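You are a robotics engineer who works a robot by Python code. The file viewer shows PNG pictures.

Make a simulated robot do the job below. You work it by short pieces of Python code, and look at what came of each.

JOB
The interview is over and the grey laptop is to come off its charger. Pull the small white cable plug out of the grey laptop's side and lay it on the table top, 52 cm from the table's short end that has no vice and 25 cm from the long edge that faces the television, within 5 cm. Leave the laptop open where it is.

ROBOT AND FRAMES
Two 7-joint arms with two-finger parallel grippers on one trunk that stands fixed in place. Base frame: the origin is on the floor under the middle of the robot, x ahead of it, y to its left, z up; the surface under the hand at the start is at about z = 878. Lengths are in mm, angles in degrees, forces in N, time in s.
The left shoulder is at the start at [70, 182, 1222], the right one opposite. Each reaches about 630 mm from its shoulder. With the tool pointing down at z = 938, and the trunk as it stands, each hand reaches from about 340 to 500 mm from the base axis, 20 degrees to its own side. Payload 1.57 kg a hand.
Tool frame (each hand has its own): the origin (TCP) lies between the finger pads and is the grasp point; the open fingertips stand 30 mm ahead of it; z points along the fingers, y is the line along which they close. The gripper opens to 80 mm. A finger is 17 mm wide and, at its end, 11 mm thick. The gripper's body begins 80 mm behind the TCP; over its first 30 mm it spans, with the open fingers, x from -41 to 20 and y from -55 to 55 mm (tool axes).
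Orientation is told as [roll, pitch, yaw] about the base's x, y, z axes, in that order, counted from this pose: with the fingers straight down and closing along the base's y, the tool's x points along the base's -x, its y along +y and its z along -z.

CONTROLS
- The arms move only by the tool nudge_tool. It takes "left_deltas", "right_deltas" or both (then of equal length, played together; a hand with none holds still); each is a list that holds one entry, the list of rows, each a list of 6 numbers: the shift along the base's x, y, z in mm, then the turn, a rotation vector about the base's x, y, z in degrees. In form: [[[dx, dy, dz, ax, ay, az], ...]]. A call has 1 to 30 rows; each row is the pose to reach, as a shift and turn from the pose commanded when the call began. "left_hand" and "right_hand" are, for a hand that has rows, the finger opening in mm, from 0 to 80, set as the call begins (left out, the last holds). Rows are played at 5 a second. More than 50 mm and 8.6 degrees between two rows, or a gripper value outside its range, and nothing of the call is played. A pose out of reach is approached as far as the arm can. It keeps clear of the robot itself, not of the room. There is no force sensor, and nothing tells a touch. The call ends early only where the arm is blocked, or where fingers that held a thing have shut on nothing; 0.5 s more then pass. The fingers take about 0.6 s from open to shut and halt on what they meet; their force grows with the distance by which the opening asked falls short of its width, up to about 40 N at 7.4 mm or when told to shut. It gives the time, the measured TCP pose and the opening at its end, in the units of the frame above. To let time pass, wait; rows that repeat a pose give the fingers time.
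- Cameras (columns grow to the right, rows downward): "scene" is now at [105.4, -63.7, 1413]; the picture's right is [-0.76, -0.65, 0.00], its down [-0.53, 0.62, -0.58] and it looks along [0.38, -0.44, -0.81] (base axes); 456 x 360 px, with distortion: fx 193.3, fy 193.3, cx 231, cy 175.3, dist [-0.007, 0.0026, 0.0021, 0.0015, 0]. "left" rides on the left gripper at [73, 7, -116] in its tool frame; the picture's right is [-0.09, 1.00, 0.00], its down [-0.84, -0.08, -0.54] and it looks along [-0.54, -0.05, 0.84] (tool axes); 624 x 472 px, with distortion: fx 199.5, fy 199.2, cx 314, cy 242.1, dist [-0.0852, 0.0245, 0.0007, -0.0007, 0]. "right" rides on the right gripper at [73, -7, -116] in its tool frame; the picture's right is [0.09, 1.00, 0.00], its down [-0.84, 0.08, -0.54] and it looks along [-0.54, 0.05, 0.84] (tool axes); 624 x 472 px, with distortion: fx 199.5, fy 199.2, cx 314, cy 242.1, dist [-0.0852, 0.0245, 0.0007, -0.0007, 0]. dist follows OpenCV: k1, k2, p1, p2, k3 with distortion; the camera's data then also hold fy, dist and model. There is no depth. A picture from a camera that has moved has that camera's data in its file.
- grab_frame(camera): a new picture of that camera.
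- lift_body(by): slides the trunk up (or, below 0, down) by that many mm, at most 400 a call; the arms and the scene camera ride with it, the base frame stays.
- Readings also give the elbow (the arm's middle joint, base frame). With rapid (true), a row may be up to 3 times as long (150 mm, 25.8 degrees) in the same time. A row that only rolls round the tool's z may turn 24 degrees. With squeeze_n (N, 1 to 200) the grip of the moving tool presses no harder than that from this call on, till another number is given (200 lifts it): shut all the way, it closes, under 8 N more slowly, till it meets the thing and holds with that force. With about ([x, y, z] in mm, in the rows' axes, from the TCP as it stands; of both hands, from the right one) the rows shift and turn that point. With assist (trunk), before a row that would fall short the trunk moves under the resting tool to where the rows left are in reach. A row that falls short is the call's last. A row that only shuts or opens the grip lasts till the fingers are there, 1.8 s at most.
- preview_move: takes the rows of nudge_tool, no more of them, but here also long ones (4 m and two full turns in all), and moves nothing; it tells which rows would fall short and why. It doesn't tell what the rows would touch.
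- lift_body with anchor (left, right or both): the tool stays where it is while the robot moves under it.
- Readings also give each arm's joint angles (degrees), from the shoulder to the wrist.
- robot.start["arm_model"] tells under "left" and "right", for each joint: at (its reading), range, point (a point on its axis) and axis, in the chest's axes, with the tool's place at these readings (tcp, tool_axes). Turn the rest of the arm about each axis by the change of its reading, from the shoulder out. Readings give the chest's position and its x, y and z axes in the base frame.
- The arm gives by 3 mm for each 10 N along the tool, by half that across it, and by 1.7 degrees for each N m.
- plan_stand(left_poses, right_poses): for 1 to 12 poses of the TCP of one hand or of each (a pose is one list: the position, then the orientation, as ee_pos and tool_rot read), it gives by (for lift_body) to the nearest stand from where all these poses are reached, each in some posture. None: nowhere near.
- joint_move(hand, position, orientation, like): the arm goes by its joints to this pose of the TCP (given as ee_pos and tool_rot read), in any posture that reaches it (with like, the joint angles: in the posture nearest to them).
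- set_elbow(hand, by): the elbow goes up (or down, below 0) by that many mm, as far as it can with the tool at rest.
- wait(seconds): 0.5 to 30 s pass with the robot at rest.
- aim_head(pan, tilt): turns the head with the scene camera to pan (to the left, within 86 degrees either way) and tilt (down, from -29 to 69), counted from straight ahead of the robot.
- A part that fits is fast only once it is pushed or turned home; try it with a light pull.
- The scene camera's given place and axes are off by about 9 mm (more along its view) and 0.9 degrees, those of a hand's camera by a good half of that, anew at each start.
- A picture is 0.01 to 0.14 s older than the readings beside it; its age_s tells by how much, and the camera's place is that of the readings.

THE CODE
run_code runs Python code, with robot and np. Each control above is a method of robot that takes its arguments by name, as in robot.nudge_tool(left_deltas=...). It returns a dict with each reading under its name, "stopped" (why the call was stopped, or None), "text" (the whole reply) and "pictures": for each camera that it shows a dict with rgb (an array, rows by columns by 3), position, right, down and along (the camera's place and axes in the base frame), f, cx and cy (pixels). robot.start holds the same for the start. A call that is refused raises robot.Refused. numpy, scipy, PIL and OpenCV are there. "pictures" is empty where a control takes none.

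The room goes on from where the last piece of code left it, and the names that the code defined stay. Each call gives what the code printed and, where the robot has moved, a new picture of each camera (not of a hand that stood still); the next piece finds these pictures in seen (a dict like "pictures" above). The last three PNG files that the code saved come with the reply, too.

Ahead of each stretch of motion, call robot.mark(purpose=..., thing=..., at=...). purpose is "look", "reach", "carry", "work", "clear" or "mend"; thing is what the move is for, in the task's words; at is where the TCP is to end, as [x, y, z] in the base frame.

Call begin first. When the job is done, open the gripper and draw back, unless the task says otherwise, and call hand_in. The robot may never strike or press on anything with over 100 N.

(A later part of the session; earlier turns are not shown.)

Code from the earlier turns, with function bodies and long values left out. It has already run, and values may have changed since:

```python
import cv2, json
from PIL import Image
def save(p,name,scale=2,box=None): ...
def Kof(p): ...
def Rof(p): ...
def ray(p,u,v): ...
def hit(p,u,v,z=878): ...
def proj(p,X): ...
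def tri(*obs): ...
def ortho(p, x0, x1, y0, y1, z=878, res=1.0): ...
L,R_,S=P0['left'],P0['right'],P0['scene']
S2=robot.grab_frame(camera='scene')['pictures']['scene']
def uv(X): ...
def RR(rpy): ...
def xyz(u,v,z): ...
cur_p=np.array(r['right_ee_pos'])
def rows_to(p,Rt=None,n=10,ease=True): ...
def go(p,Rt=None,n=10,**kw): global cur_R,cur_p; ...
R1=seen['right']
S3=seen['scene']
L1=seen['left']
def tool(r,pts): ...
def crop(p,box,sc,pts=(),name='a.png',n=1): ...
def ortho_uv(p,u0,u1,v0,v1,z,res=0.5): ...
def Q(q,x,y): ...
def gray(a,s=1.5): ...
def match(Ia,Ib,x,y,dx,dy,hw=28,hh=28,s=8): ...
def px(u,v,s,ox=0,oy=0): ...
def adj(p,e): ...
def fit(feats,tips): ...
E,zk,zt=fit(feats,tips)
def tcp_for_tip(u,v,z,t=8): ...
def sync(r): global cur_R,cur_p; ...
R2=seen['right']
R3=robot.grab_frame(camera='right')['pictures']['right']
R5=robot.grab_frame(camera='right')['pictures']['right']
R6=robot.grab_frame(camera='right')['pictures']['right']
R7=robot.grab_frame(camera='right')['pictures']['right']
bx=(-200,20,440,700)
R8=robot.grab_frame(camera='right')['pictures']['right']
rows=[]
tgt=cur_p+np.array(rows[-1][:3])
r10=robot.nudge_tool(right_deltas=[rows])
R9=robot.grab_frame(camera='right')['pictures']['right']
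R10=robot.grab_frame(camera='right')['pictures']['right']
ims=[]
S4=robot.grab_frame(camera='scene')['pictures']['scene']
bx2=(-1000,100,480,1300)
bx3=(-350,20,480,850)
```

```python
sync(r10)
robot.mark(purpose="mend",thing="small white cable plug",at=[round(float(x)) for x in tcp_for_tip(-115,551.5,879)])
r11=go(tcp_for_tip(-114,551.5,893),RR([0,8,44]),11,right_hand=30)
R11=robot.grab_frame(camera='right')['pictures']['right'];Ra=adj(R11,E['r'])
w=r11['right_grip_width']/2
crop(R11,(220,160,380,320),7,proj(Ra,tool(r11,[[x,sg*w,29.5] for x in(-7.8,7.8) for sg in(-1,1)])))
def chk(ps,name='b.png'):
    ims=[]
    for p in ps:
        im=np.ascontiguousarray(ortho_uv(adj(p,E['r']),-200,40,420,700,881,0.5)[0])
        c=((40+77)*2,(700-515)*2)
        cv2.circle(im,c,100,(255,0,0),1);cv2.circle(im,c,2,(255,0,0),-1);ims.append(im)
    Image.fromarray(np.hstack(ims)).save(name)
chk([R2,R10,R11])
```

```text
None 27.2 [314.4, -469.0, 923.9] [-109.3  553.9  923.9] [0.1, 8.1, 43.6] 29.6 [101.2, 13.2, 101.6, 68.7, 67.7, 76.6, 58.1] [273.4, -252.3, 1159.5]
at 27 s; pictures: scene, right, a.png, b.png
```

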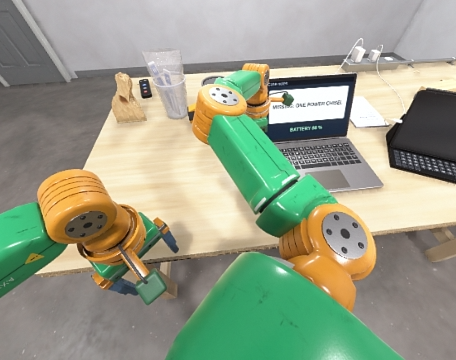

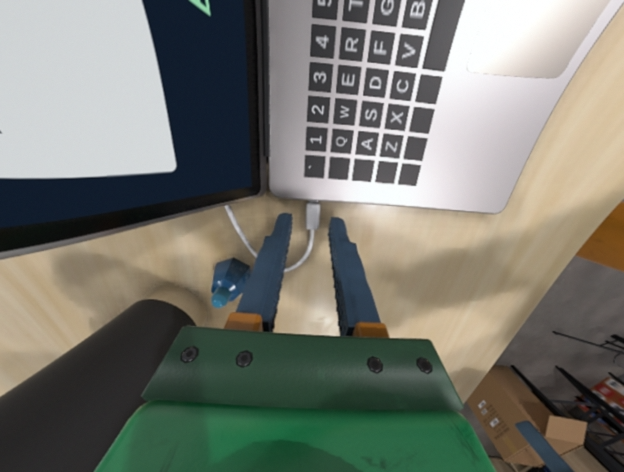

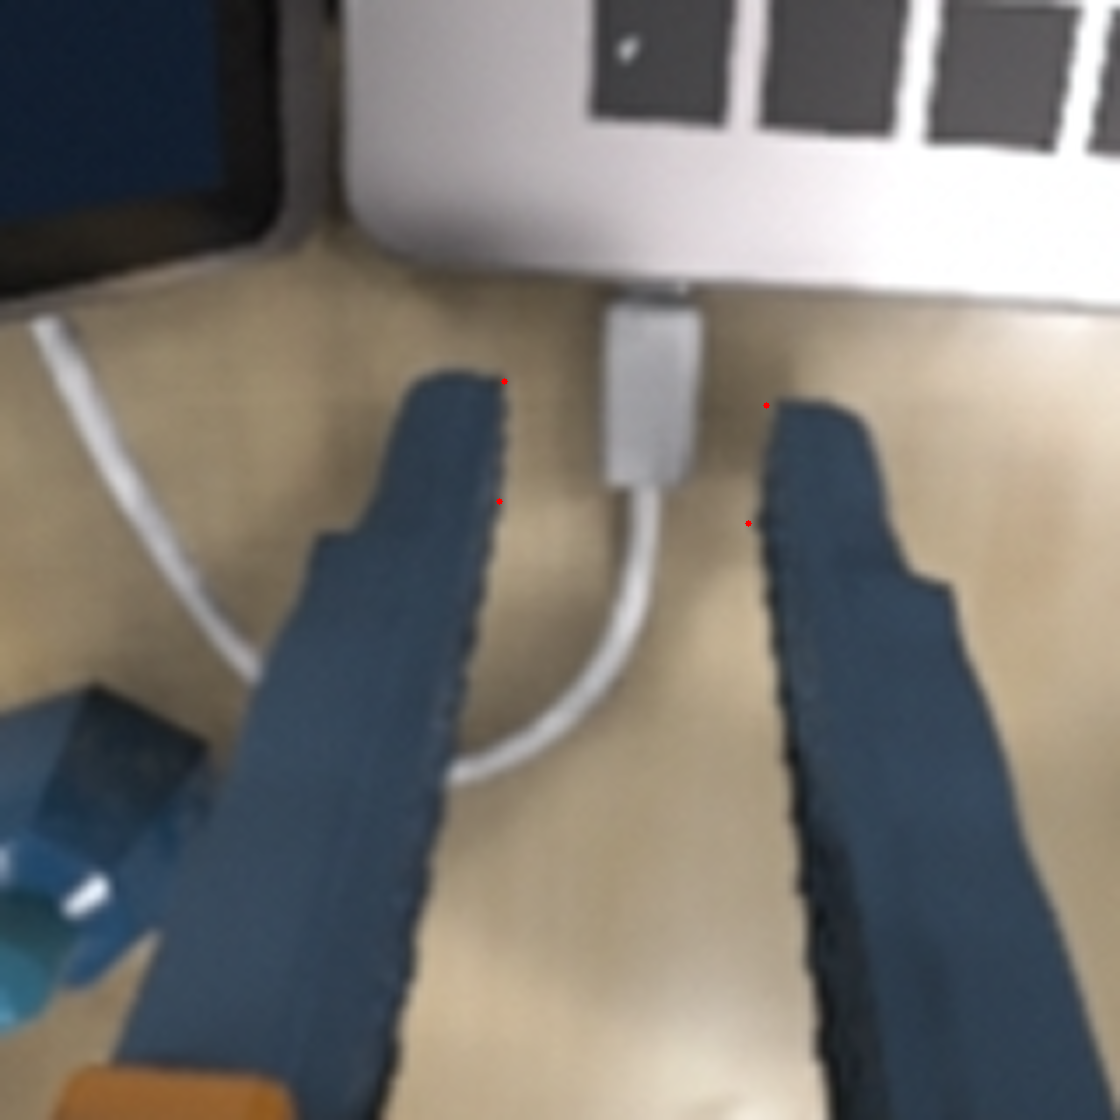

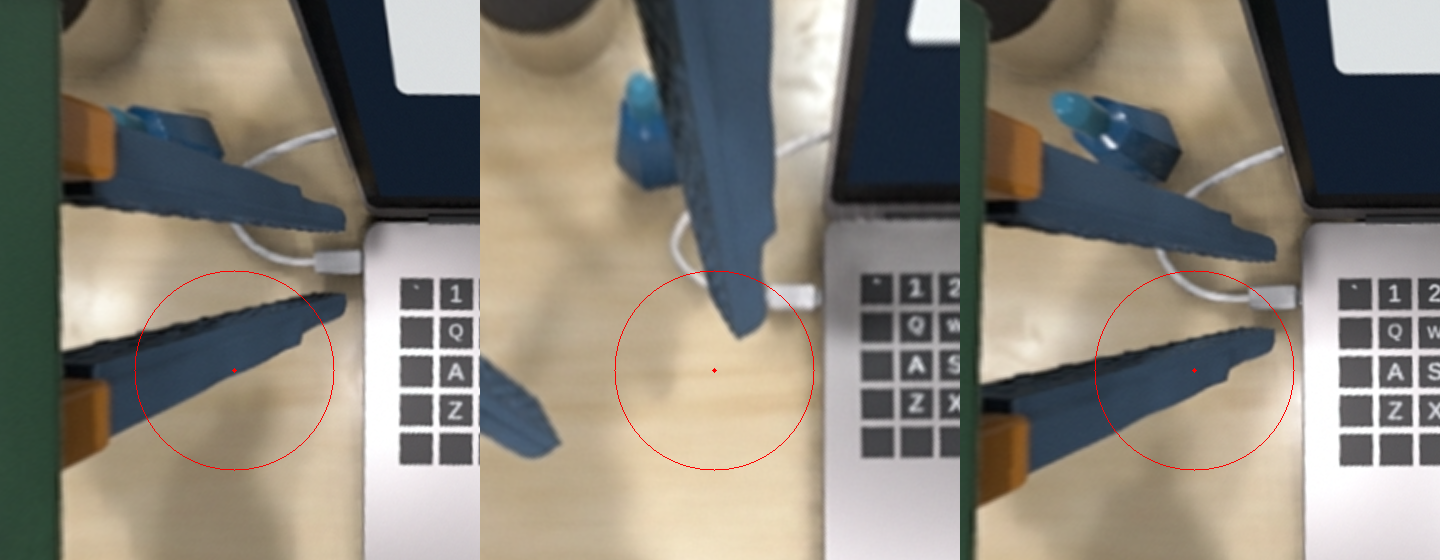

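```python
sync(r11)
r12=go(cur_p+xyz(-1.5,-2,-15.8),None,4)
r13=go(cur_p,None,1,right_hand=0,squeeze_n=20)
R12=robot.grab_frame(camera='right')['pictures']['right']
if 9<r13['right_grip_width']<13:
    rows=[];n=10
    for i in range(1,n+1):
        t=i/n;s_=min(1,t/0.9);s_=3*s_**2-2*s_**3
        rows.append([float(x) for x in np.r_[xyz(50*s_**0.9,-52*s_,4*np.sin(np.pi*t)),0,0,0]])
    tgt=cur_p+np.array(rows[-1][:3])
    robot.mark(purpose="mend",thing="small white cable plug",at=[round(float(x)) for x in tgt])
    r14=robot.nudge_tool(right_deltas=[rows]);print(r14['stopped'],r14['right_grip_width'],uv(tool(r14,[0,0,30])[0]));cur_p=tgt
    R13=robot.grab_frame(camera='right')['pictures']['right']
    save(np.hstack([p['rgb'][130:330,170:370] for p in(R12,R13)]),'a.png',4)
    chk([R12,R13])
    S5=robot.grab_frame(camera='scene')['pictures']['scene']
    save(np.hstack([p['rgb'][25:100,320:400] for p in (S3,S5)]),'c.png',8)
```

```text
None 28.4 [310.5, -467.6, 909.4] [-111.1  550.2  909.4] [-0.2, 8.1, 43.6] 29.4 [99.4, 13.1, 103.2, 70.1, 69.2, 74.3, 57.2] [277.4, -252.9, 1150.8]
None 29.6 [310.0, -467.8, 908.9] [-111.6  550.   908.9] [0.0, 8.1, 43.7] 11.5 [99.3, 13.1, 103.2, 69.9, 69.0, 74.5, 57.4] [277.4, -252.9, 1150.8]
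None 11.5 [-66.4 497.5 878.4]
at 32 s; pictures: scene, right, a.png, b.png, c.png
```

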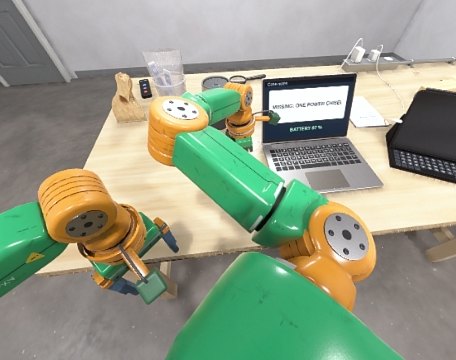

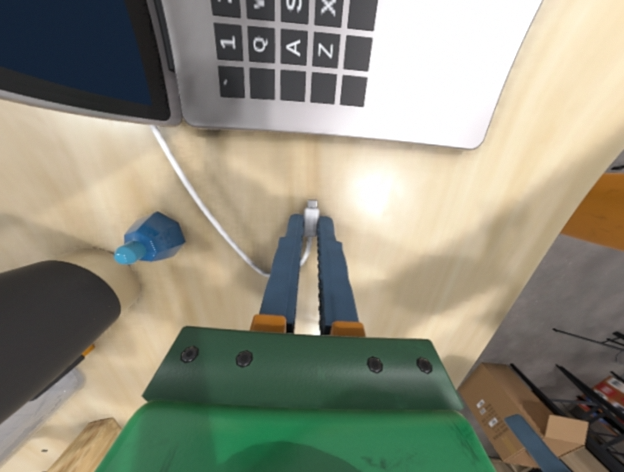

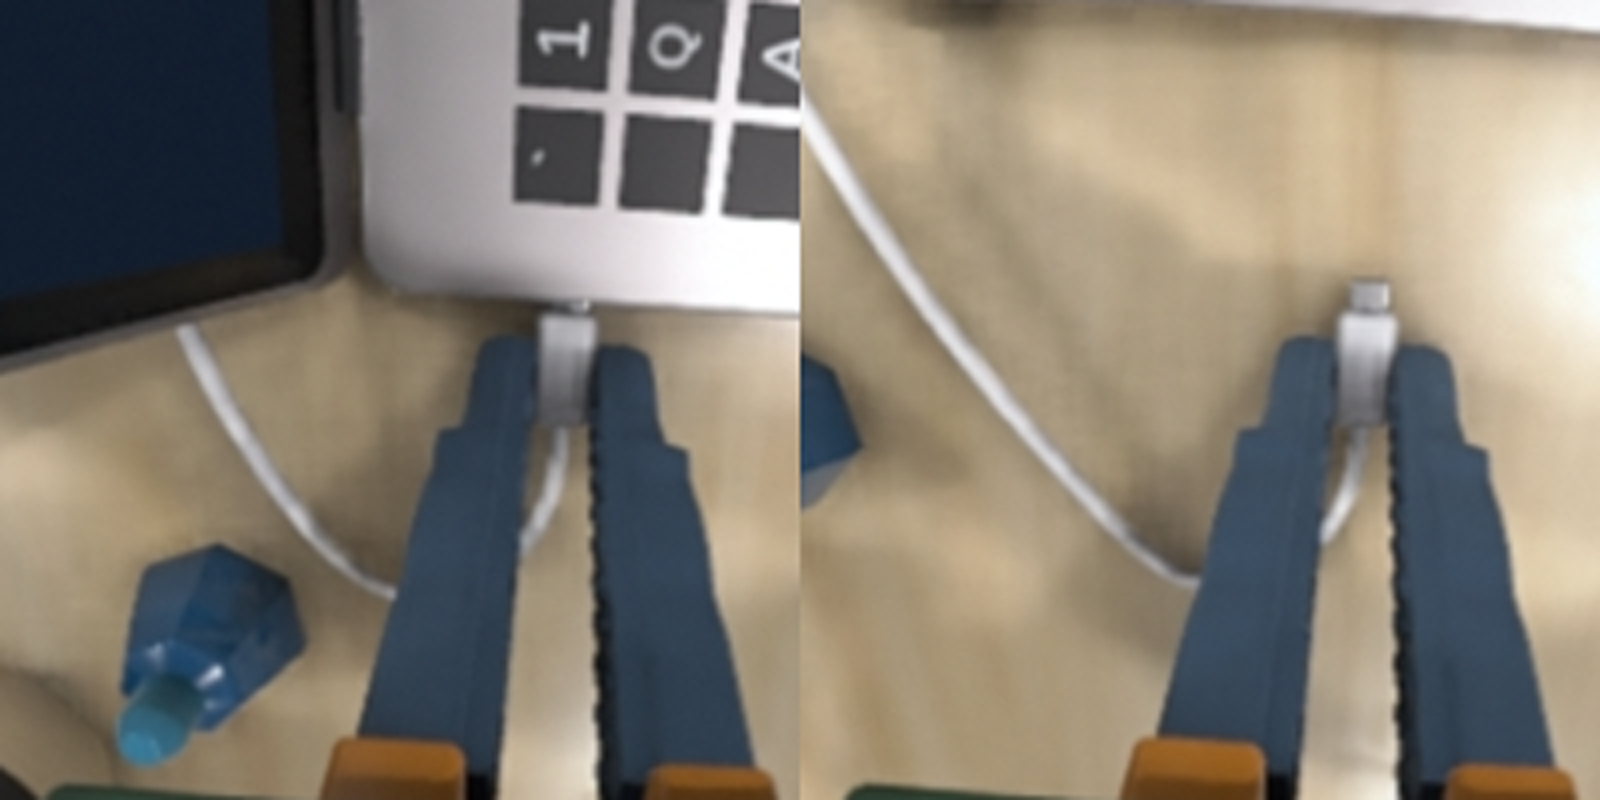

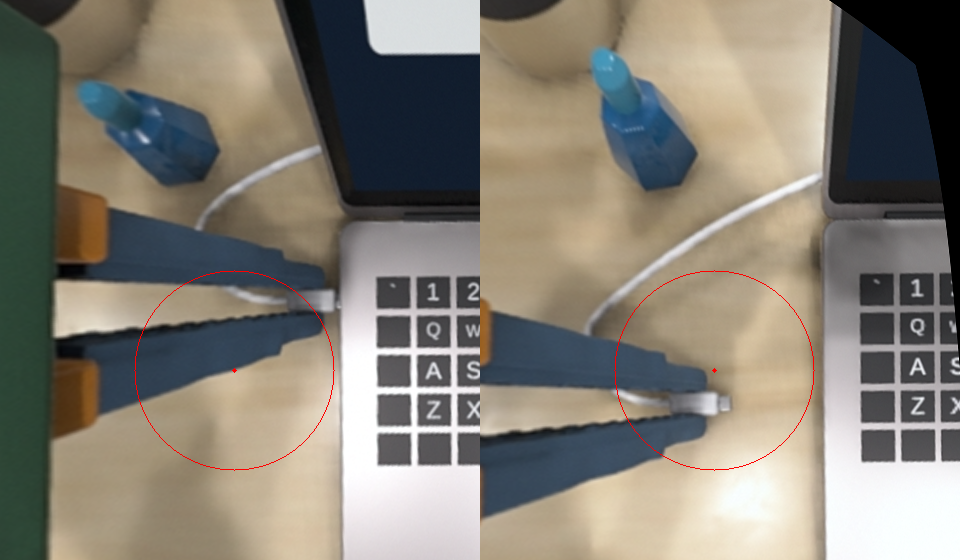

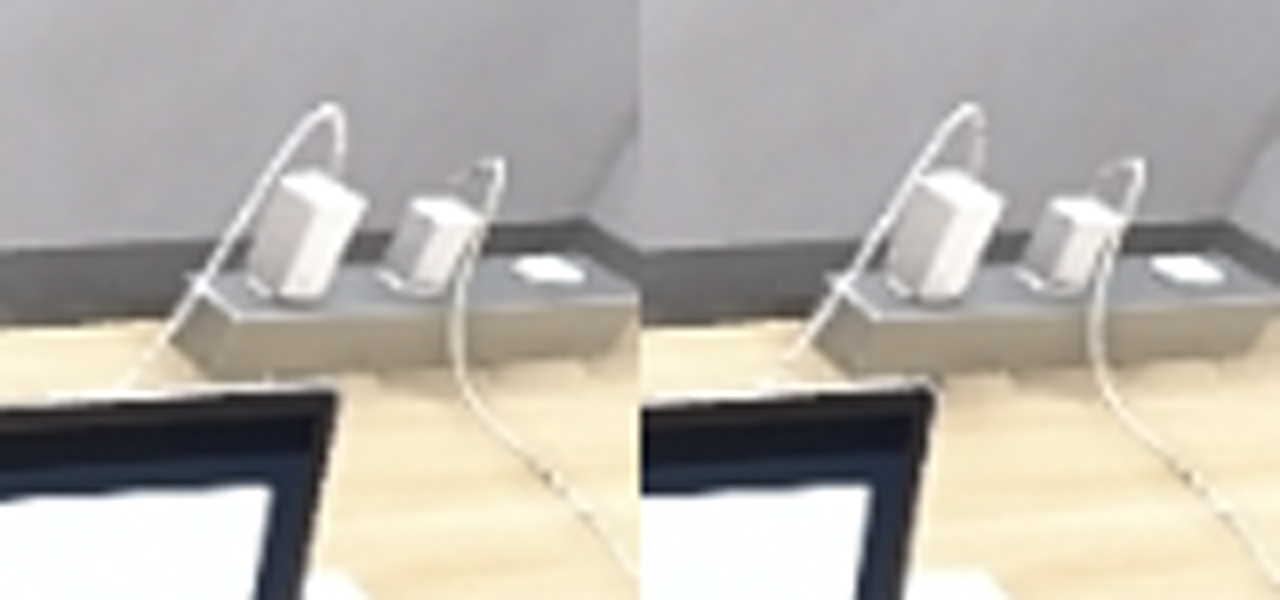

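```python
robot.mark(purpose="clear",thing="small white cable plug",at=[round(float(x)) for x in cur_p])
r15=go(cur_p,None,1,right_hand=60)
R14=robot.grab_frame(camera='right')['pictures']['right']
robot.wait(seconds=1)
R15=robot.grab_frame(camera='right')['pictures']['right']
chk([R13,R14,R15]);crop(R15,(200,110,380,290),6)
```

```text
None 32.6 [308.9, -395.0, 907.9] [-60.9 497.7 907.9] [0.0, 8.1, 43.6] 59.5 [103.7, -5.7, 106.8, 93.3, 70.0, 69.3, 54.7] [283.2, -178.9, 1168.5]
at 34 s; pictures: scene, right, b.png, a.png
```

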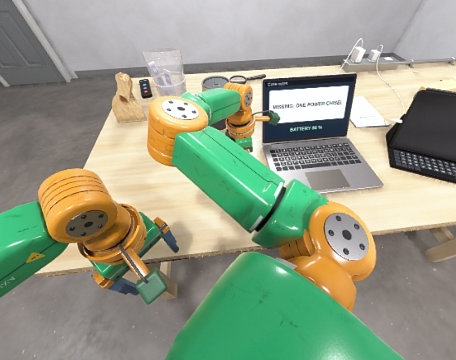

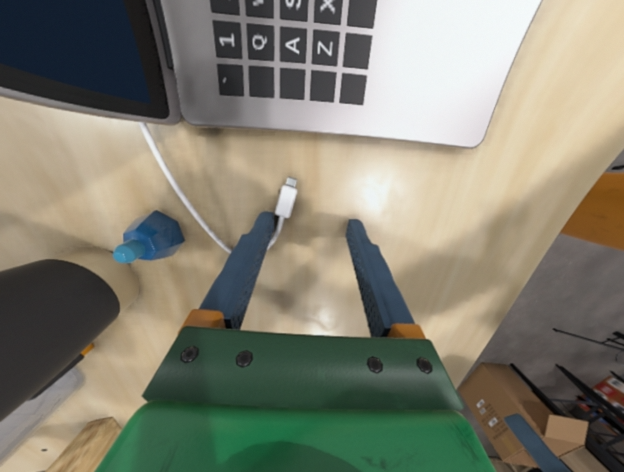

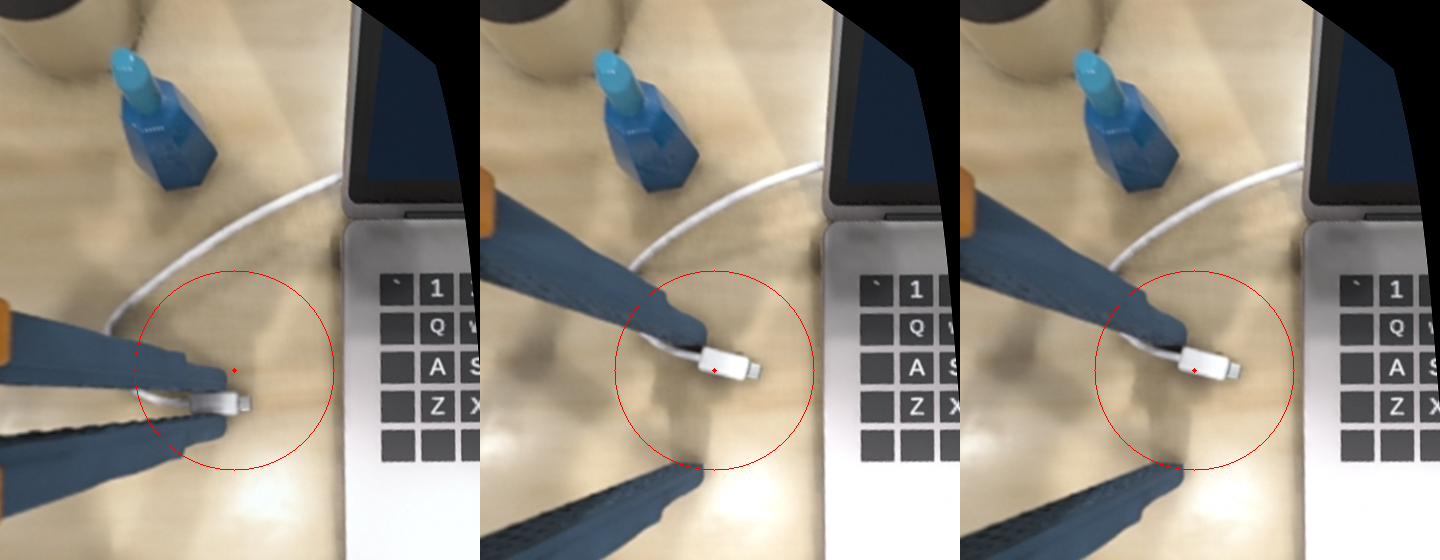

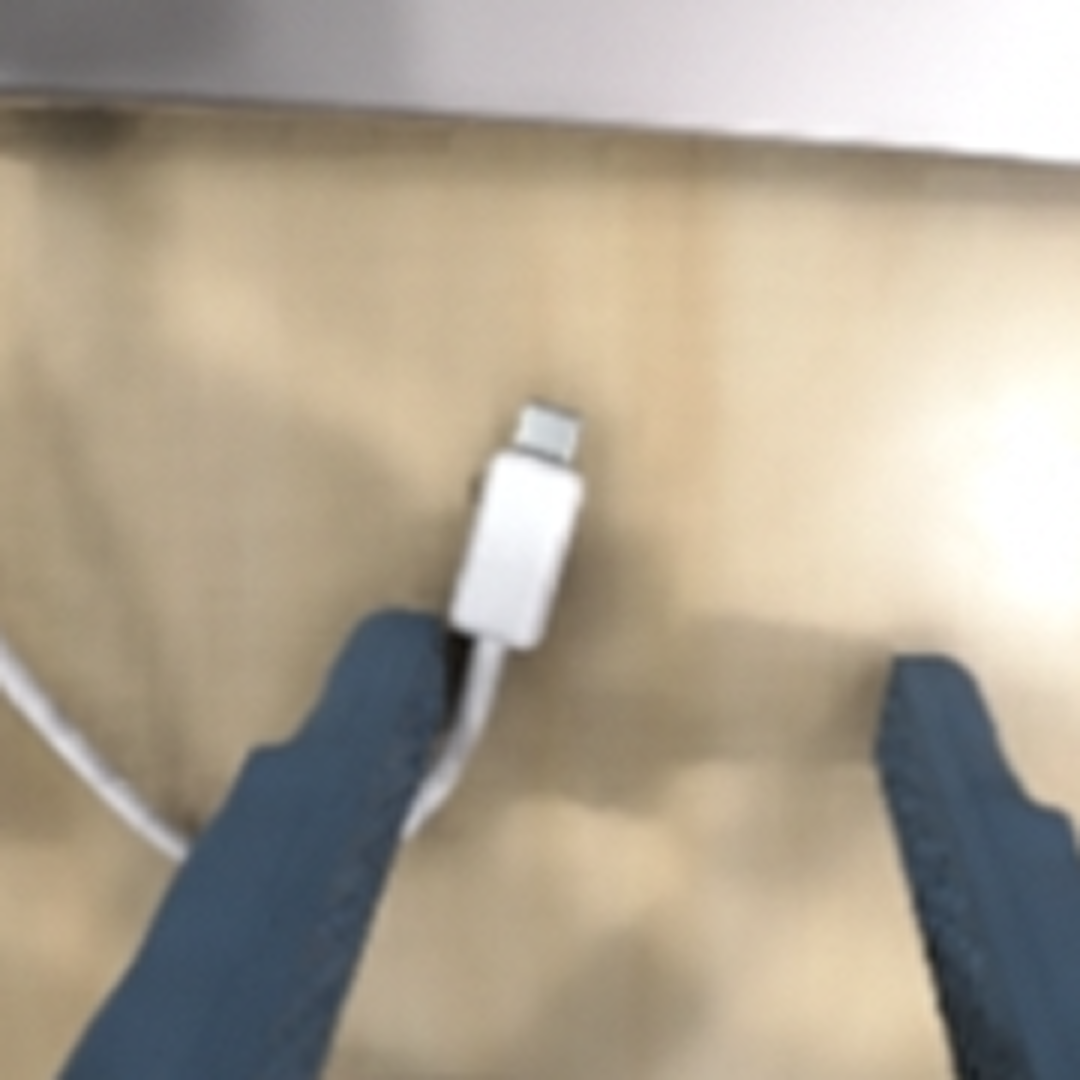

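```python
r16=go(cur_p,None,1,right_hand=80)
robot.wait(seconds=1)
R16=robot.grab_frame(camera='right')['pictures']['right']
chk([R15,R16]);crop(R16,(200,110,380,290),6)
```

```text
None 34.2 [308.5, -394.9, 907.9] [-61.1 497.4 907.9] [0.0, 8.0, 43.7] 79.4 [103.7, -5.5, 106.9, 93.3, 70.1, 69.3, 54.5] [283.2, -178.9, 1168.5]
at 35 s; pictures: scene, right, b.png, a.png
```

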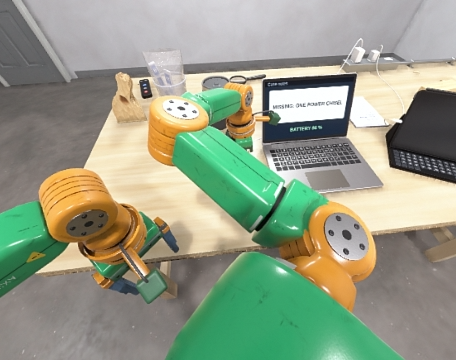

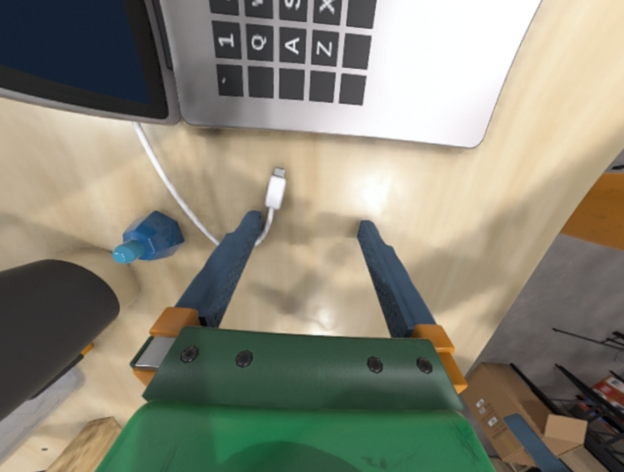

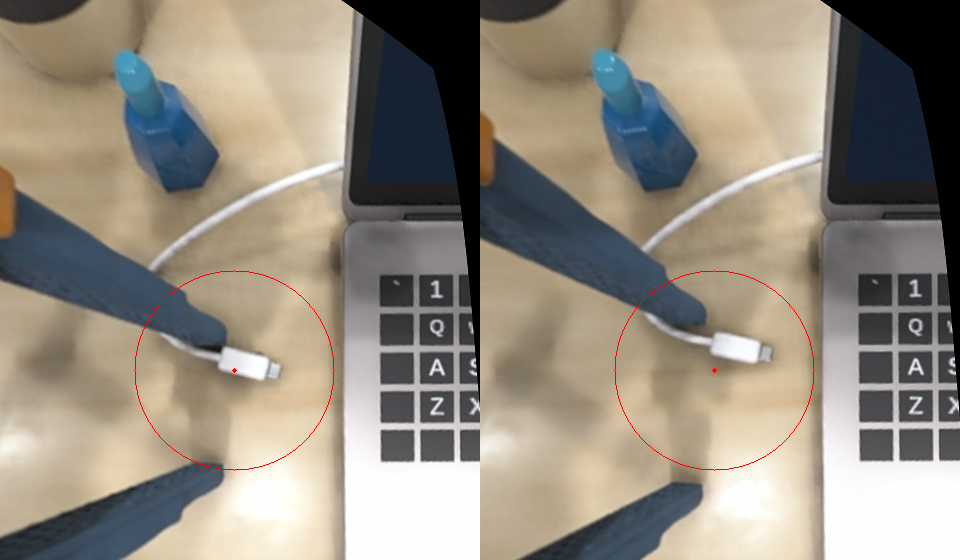

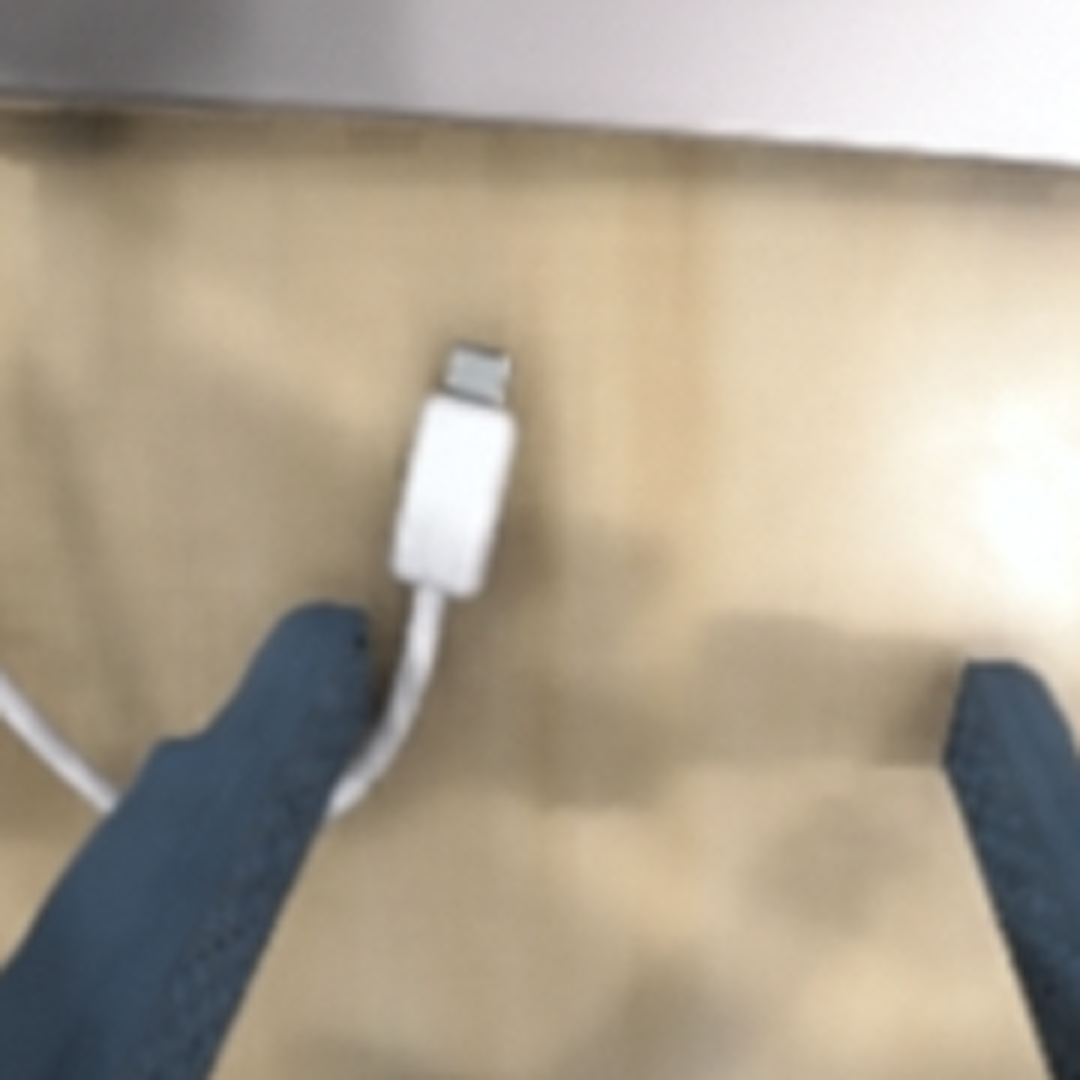

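```python
tgt=cur_p+xyz(-7,8,0.3)
robot.mark(purpose="clear",thing="small white cable plug",at=[round(float(x)) for x in tgt])
r17=go(tgt,None,7)
R17=robot.grab_frame(camera='right')['pictures']['right']
chk([R16,R17]);crop(R17,(200,110,380,290),6)
```

```text
None 37.2 [310.6, -406.7, 909.4] [-68.  507.2 909.4] [0.0, 7.9, 43.9] 79.4 [103.3, -2.7, 106.4, 90.2, 69.7, 69.8, 54.4] [284.1, -193.4, 1166.3]
at 37 s; pictures: scene, right, b.png, a.png
```

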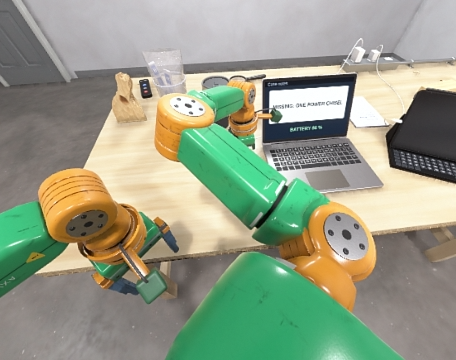

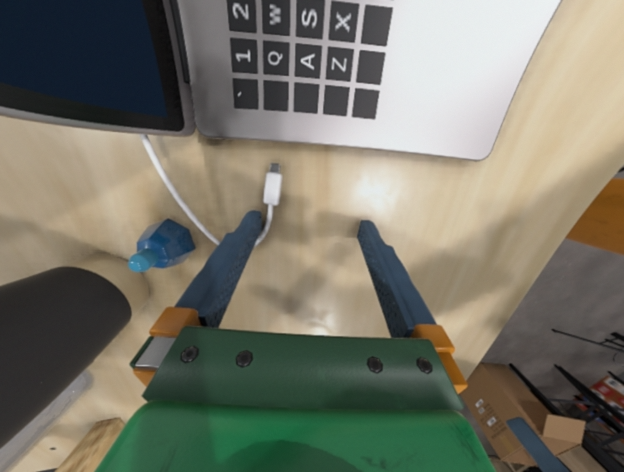

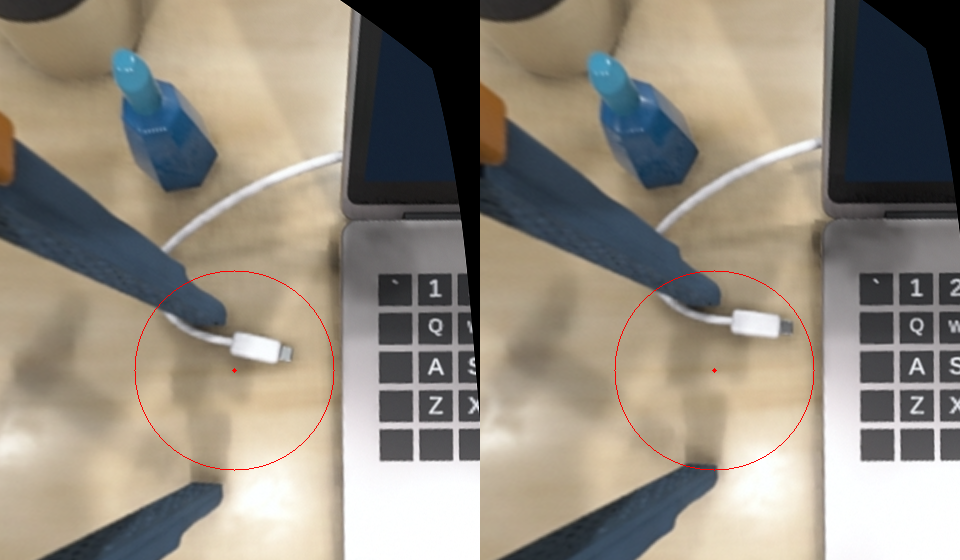

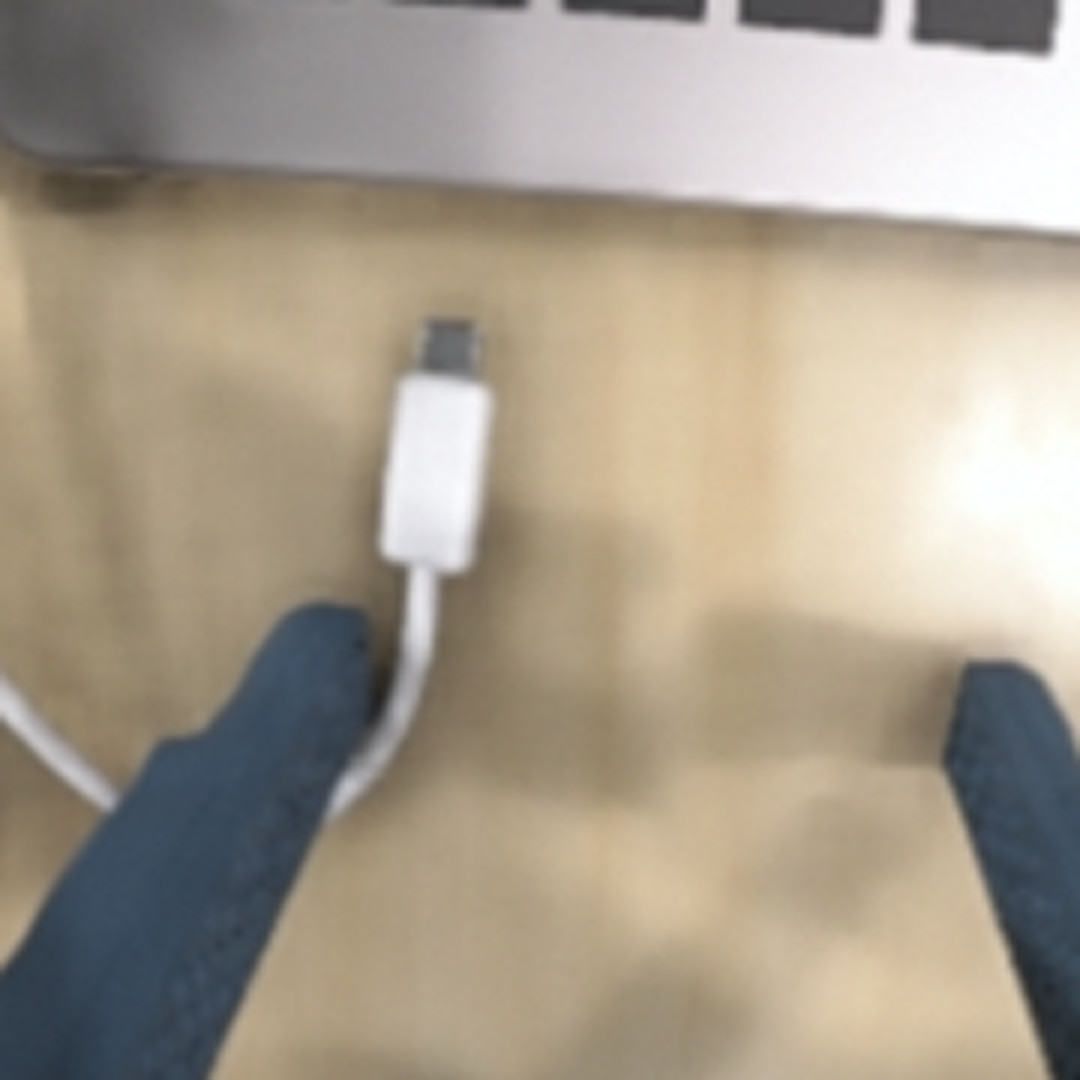

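```python
L2=robot.grab_frame(camera='left')['pictures']['left']
save(np.hstack([p['rgb'][240:340,0:90] for p in (L1,L2)]),'a.png',9)
# table height from wood grain
def hp(im):
    g=im.astype('f4');g=g[...,2]/(g[...,0]+1)
    return cv2.GaussianBlur(g,(0,0),2)-cv2.GaussianBlur(g,(0,0),10)
def ncc(a,b): a=a-a.mean();b=b-b.mean();return float((a*b).sum()/np.sqrt((a*a).sum()*(b*b).sum()))
for nm,(pa,pb) in dict(a=(R1,R17),b=(R10,R13),c=(R3,R13),d=(R10,R6),e=(R1,R6)).items():
    out=[]
    for z in range(866,886):
        out.append(ncc(*[hp(ortho_uv(adj(p,E['r']),-120,-40,330,430,z,0.5)[0]) for p in(pa,pb)]))
    out2=[]
    for z in range(878,896):
        out2.append(ncc(*[gray(ortho_uv(adj(p,E['r']),-200,-150,460,570,z,0.5)[0]) for p in(pa,pb)]))
    print(nm,866+np.argmax(out),np.round(out,2),878+np.argmax(out2),round(max(out2),2))
Image.fromarray(np.vstack([np.hstack([ortho_uv(adj(p,E[c]),-180,-20,490,680,z,0.5)[0] for z in(875,880,885,890)]) for p,c in((R17,'r'),(L2,'l'))])).save('b.png')
```

```text
a 884 [0.12 0.12 0.13 0.15 0.17 0.19 0.2  0.22 0.23 0.24 0.23 0.23 0.23 0.23
 0.24 0.25 0.25 0.25 0.25 0.24] 885 0.32
b 877 [-0.04  0.    0.07  0.16  0.26  0.35  0.43  0.51  0.57  0.61  0.65  0.65
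  0.64  0.59  0.51  0.42  0.31  0.21  0.11  0.03] 884 0.85
c 875 [0.02 0.11 0.21 0.29 0.39 0.5  0.61 0.69 0.74 0.76 0.76 0.72 0.67 0.6
 0.54 0.47 0.41 0.34 0.25 0.15] 885 0.25
d 867 [0.12 0.12 0.12 0.12 0.11 0.11 0.11 0.1  0.09 0.09 0.08 0.07 0.07 0.06
 0.06 0.05 0.04 0.04 0.03 0.02] 885 0.87
e 872 [0.04 0.06 0.07 0.08 0.09 0.1  0.1  0.1  0.1  0.1  0.1  0.1  0.08 0.07
 0.06 0.05 0.04 0.03 0.03 0.03] 886 0.28
at 37 s; pictures: a.png, b.png
```

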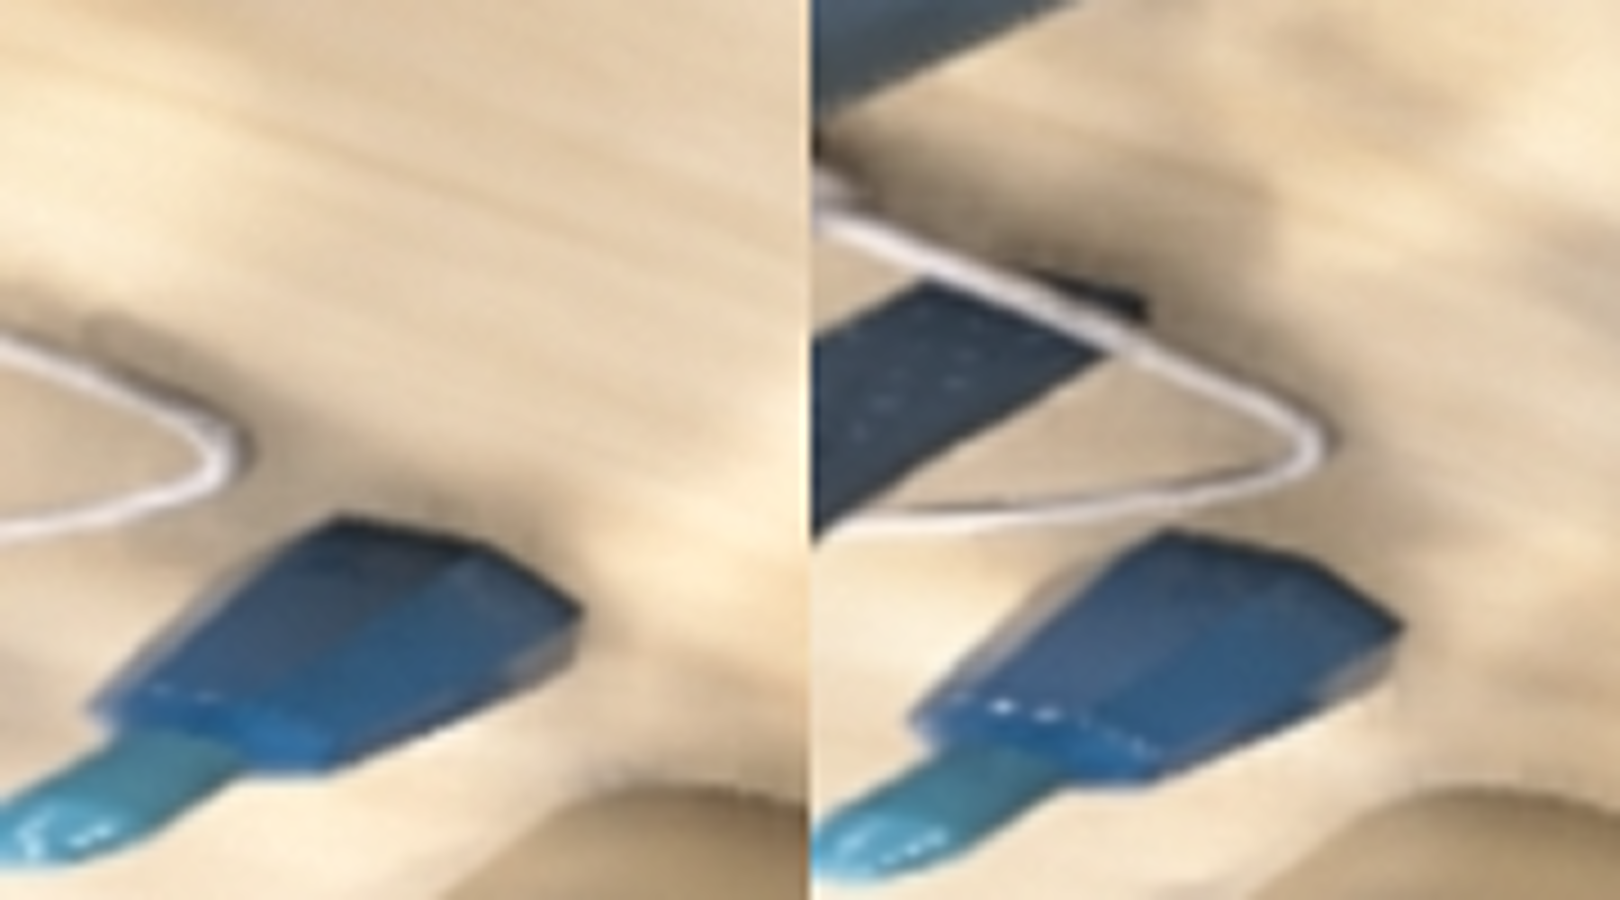

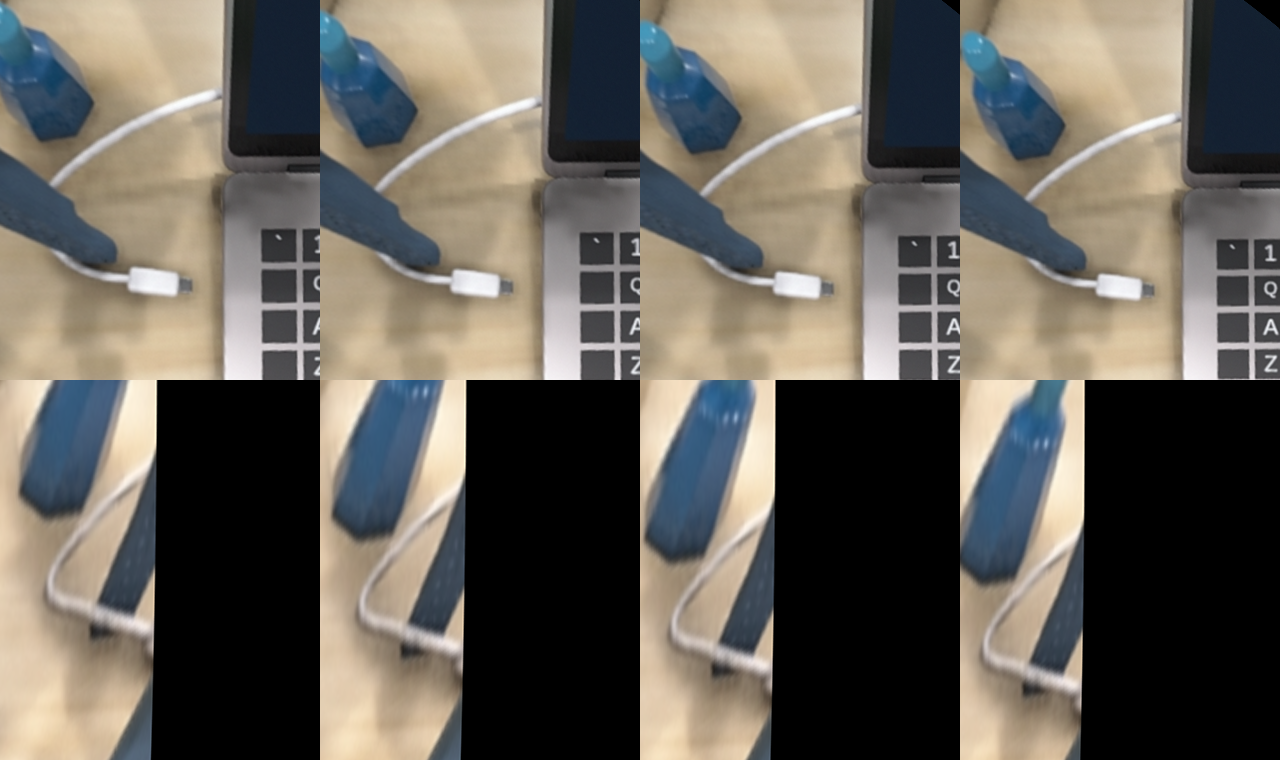

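```python
tgt=cur_p+xyz(-9,-1,-1.0)
robot.mark(purpose="mend",thing="small white cable plug",at=[round(float(x)) for x in tgt])
r18=robot.nudge_tool(right_deltas=[[[float(x) for x in np.r_[xyz(-9*t,-1*t,-1.0),0,0,0]] for t in np.linspace(0.05,1,7)]]);cur_p=tgt
print(uv(tool(r18,[0,0,30])[0]))
R18=robot.grab_frame(camera='right')['pictures']['right'];L3=robot.grab_frame(camera='left')['pictures']['left']
chk([R16,R17,R18]);save(np.hstack([p['rgb'][130:280,190:340] for p in(R17,R18)]),'a.png',5)
save(np.hstack([p['rgb'][240:340,0:90] for p in (L2,L3)]),'c.png',8)
```

```text
[-81.8 504.2 880.1]
at 39 s; pictures: scene, right, b.png, a.png, c.png
```

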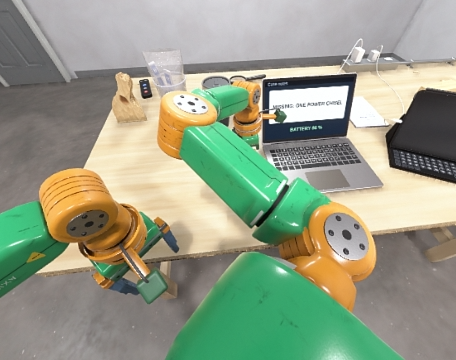

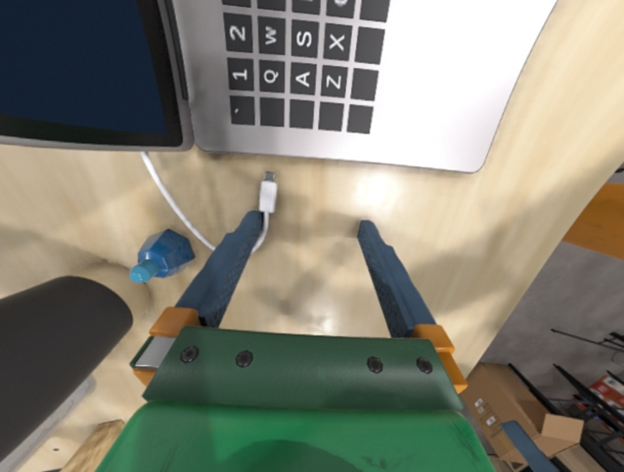

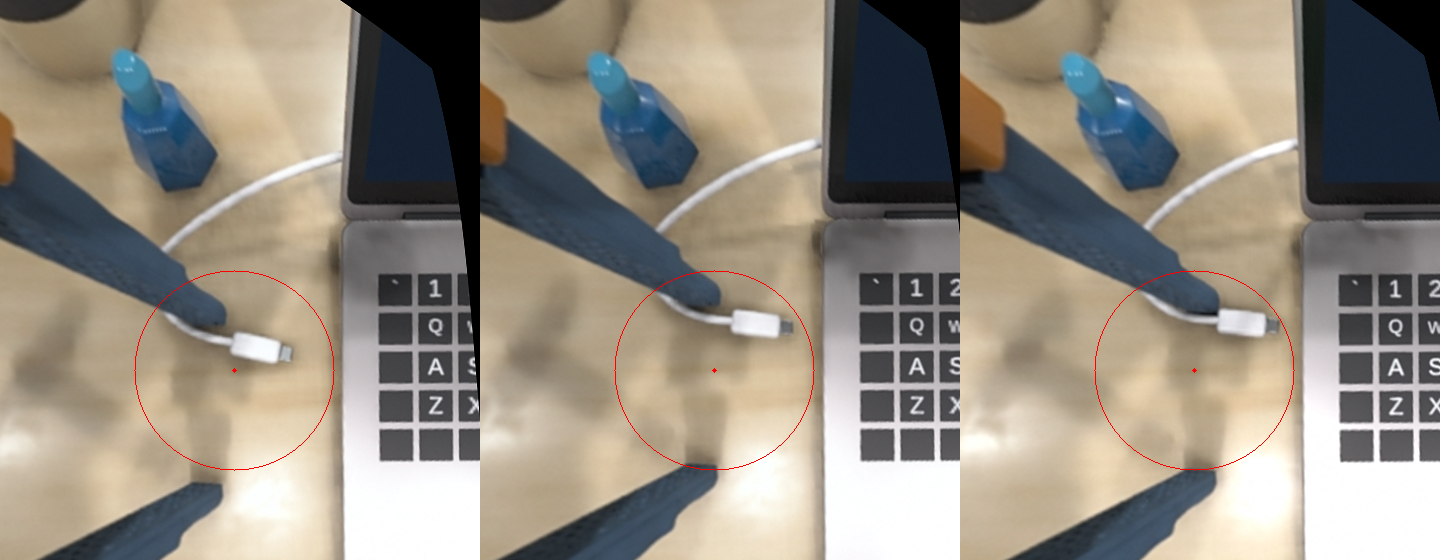

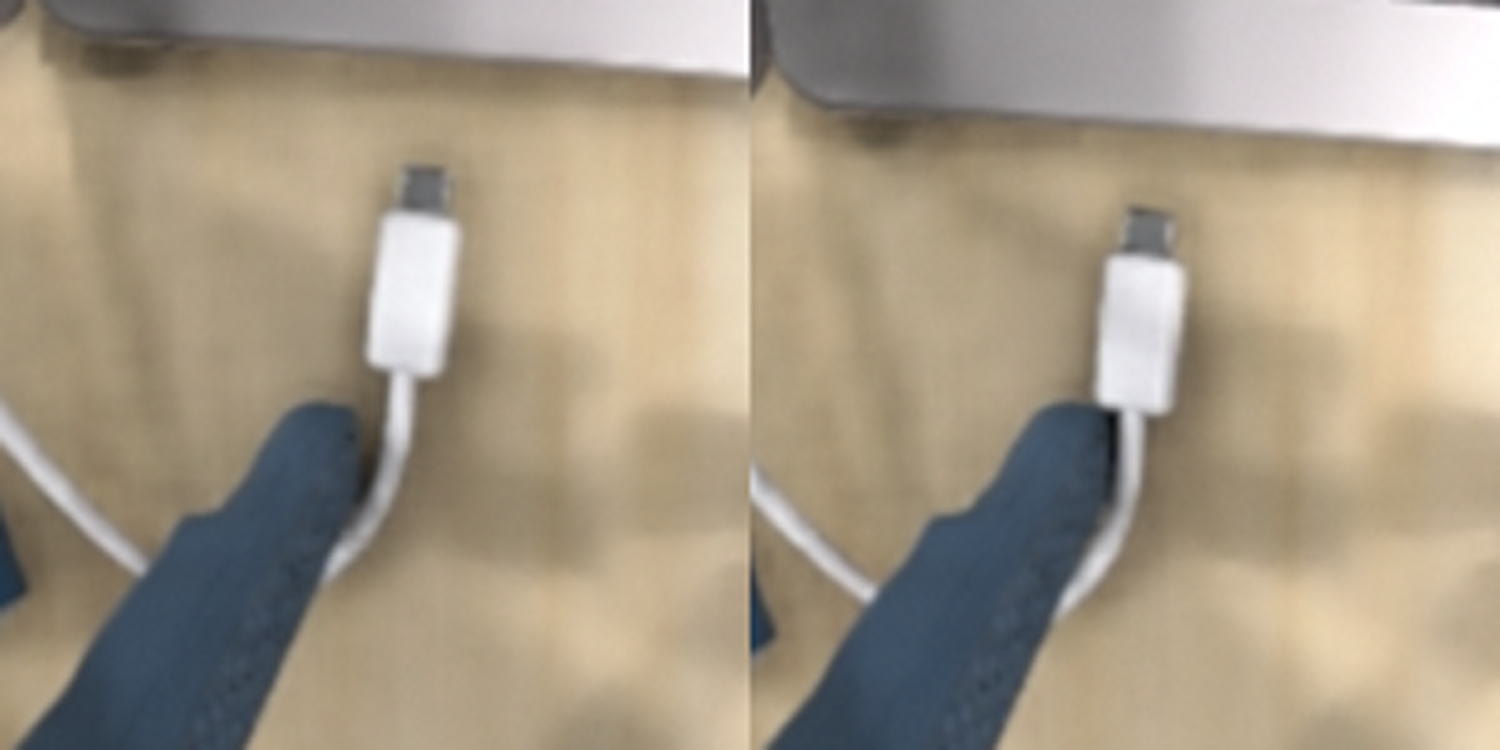

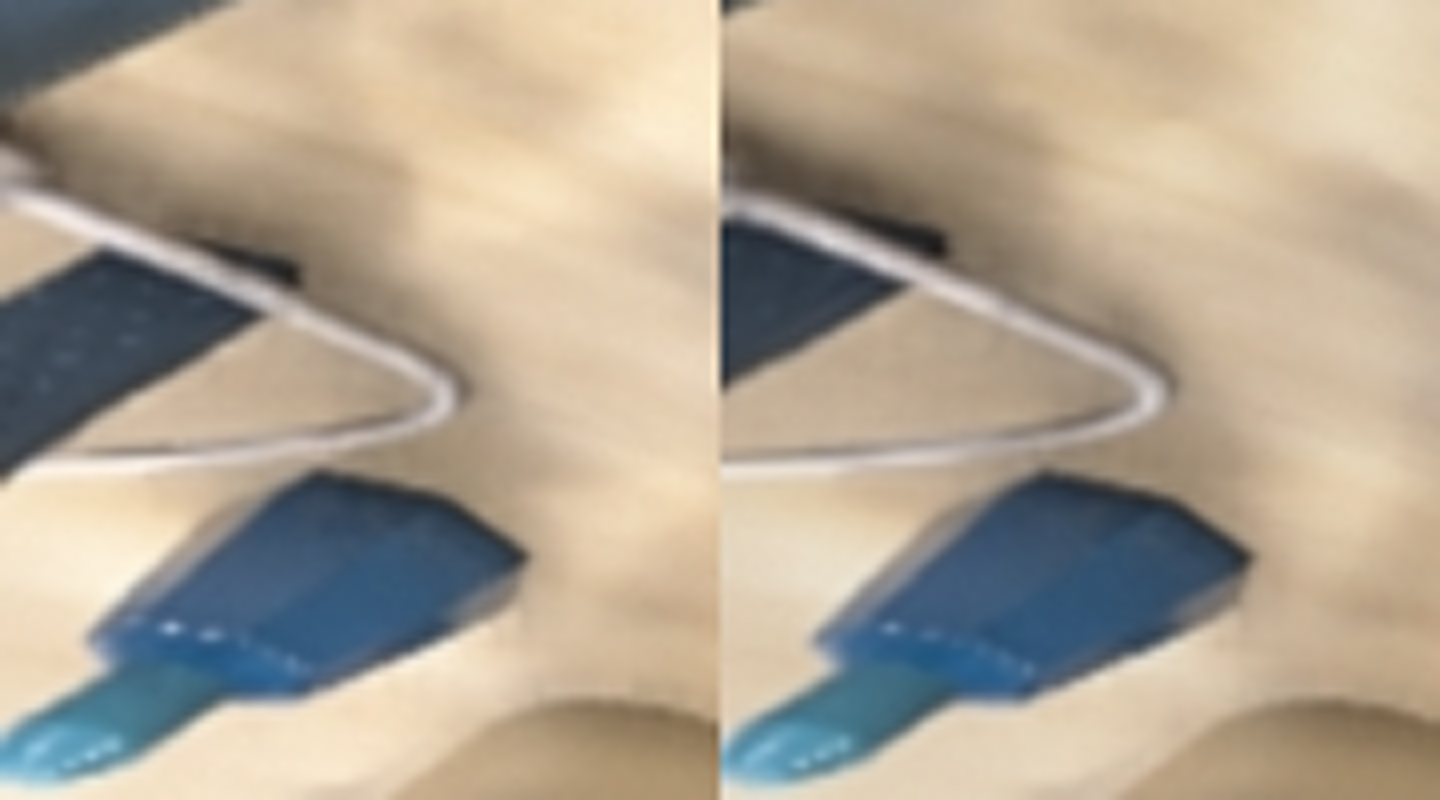

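```python
tgt=cur_p+xyz(0,5,-0.8)
robot.mark(purpose="clear",thing="small white cable plug",at=[round(float(x)) for x in tgt])
r19=go(tgt,None,6)
R19=robot.grab_frame(camera='right')['pictures']['right'];L4=robot.grab_frame(camera='left')['pictures']['left']
chk([R17,R18,R19]);save(np.hstack([p['rgb'][130:280,190:340] for p in(R18,R19)]),'a.png',5)
save(np.hstack([p['rgb'][240:340,0:90] for p in (L3,L4)]),'c.png',8)
```

```text
None 40.3 [305.2, -415.0, 909.5] [-77.6 509.3 909.5] [0.0, 8.0, 43.9] 79.2 [102.9, -0.5, 106.2, 88.7, 69.6, 69.9, 53.6] [285.2, -202.4, 1164.8]
at 40 s; pictures: scene, b.png, a.png, c.png
```

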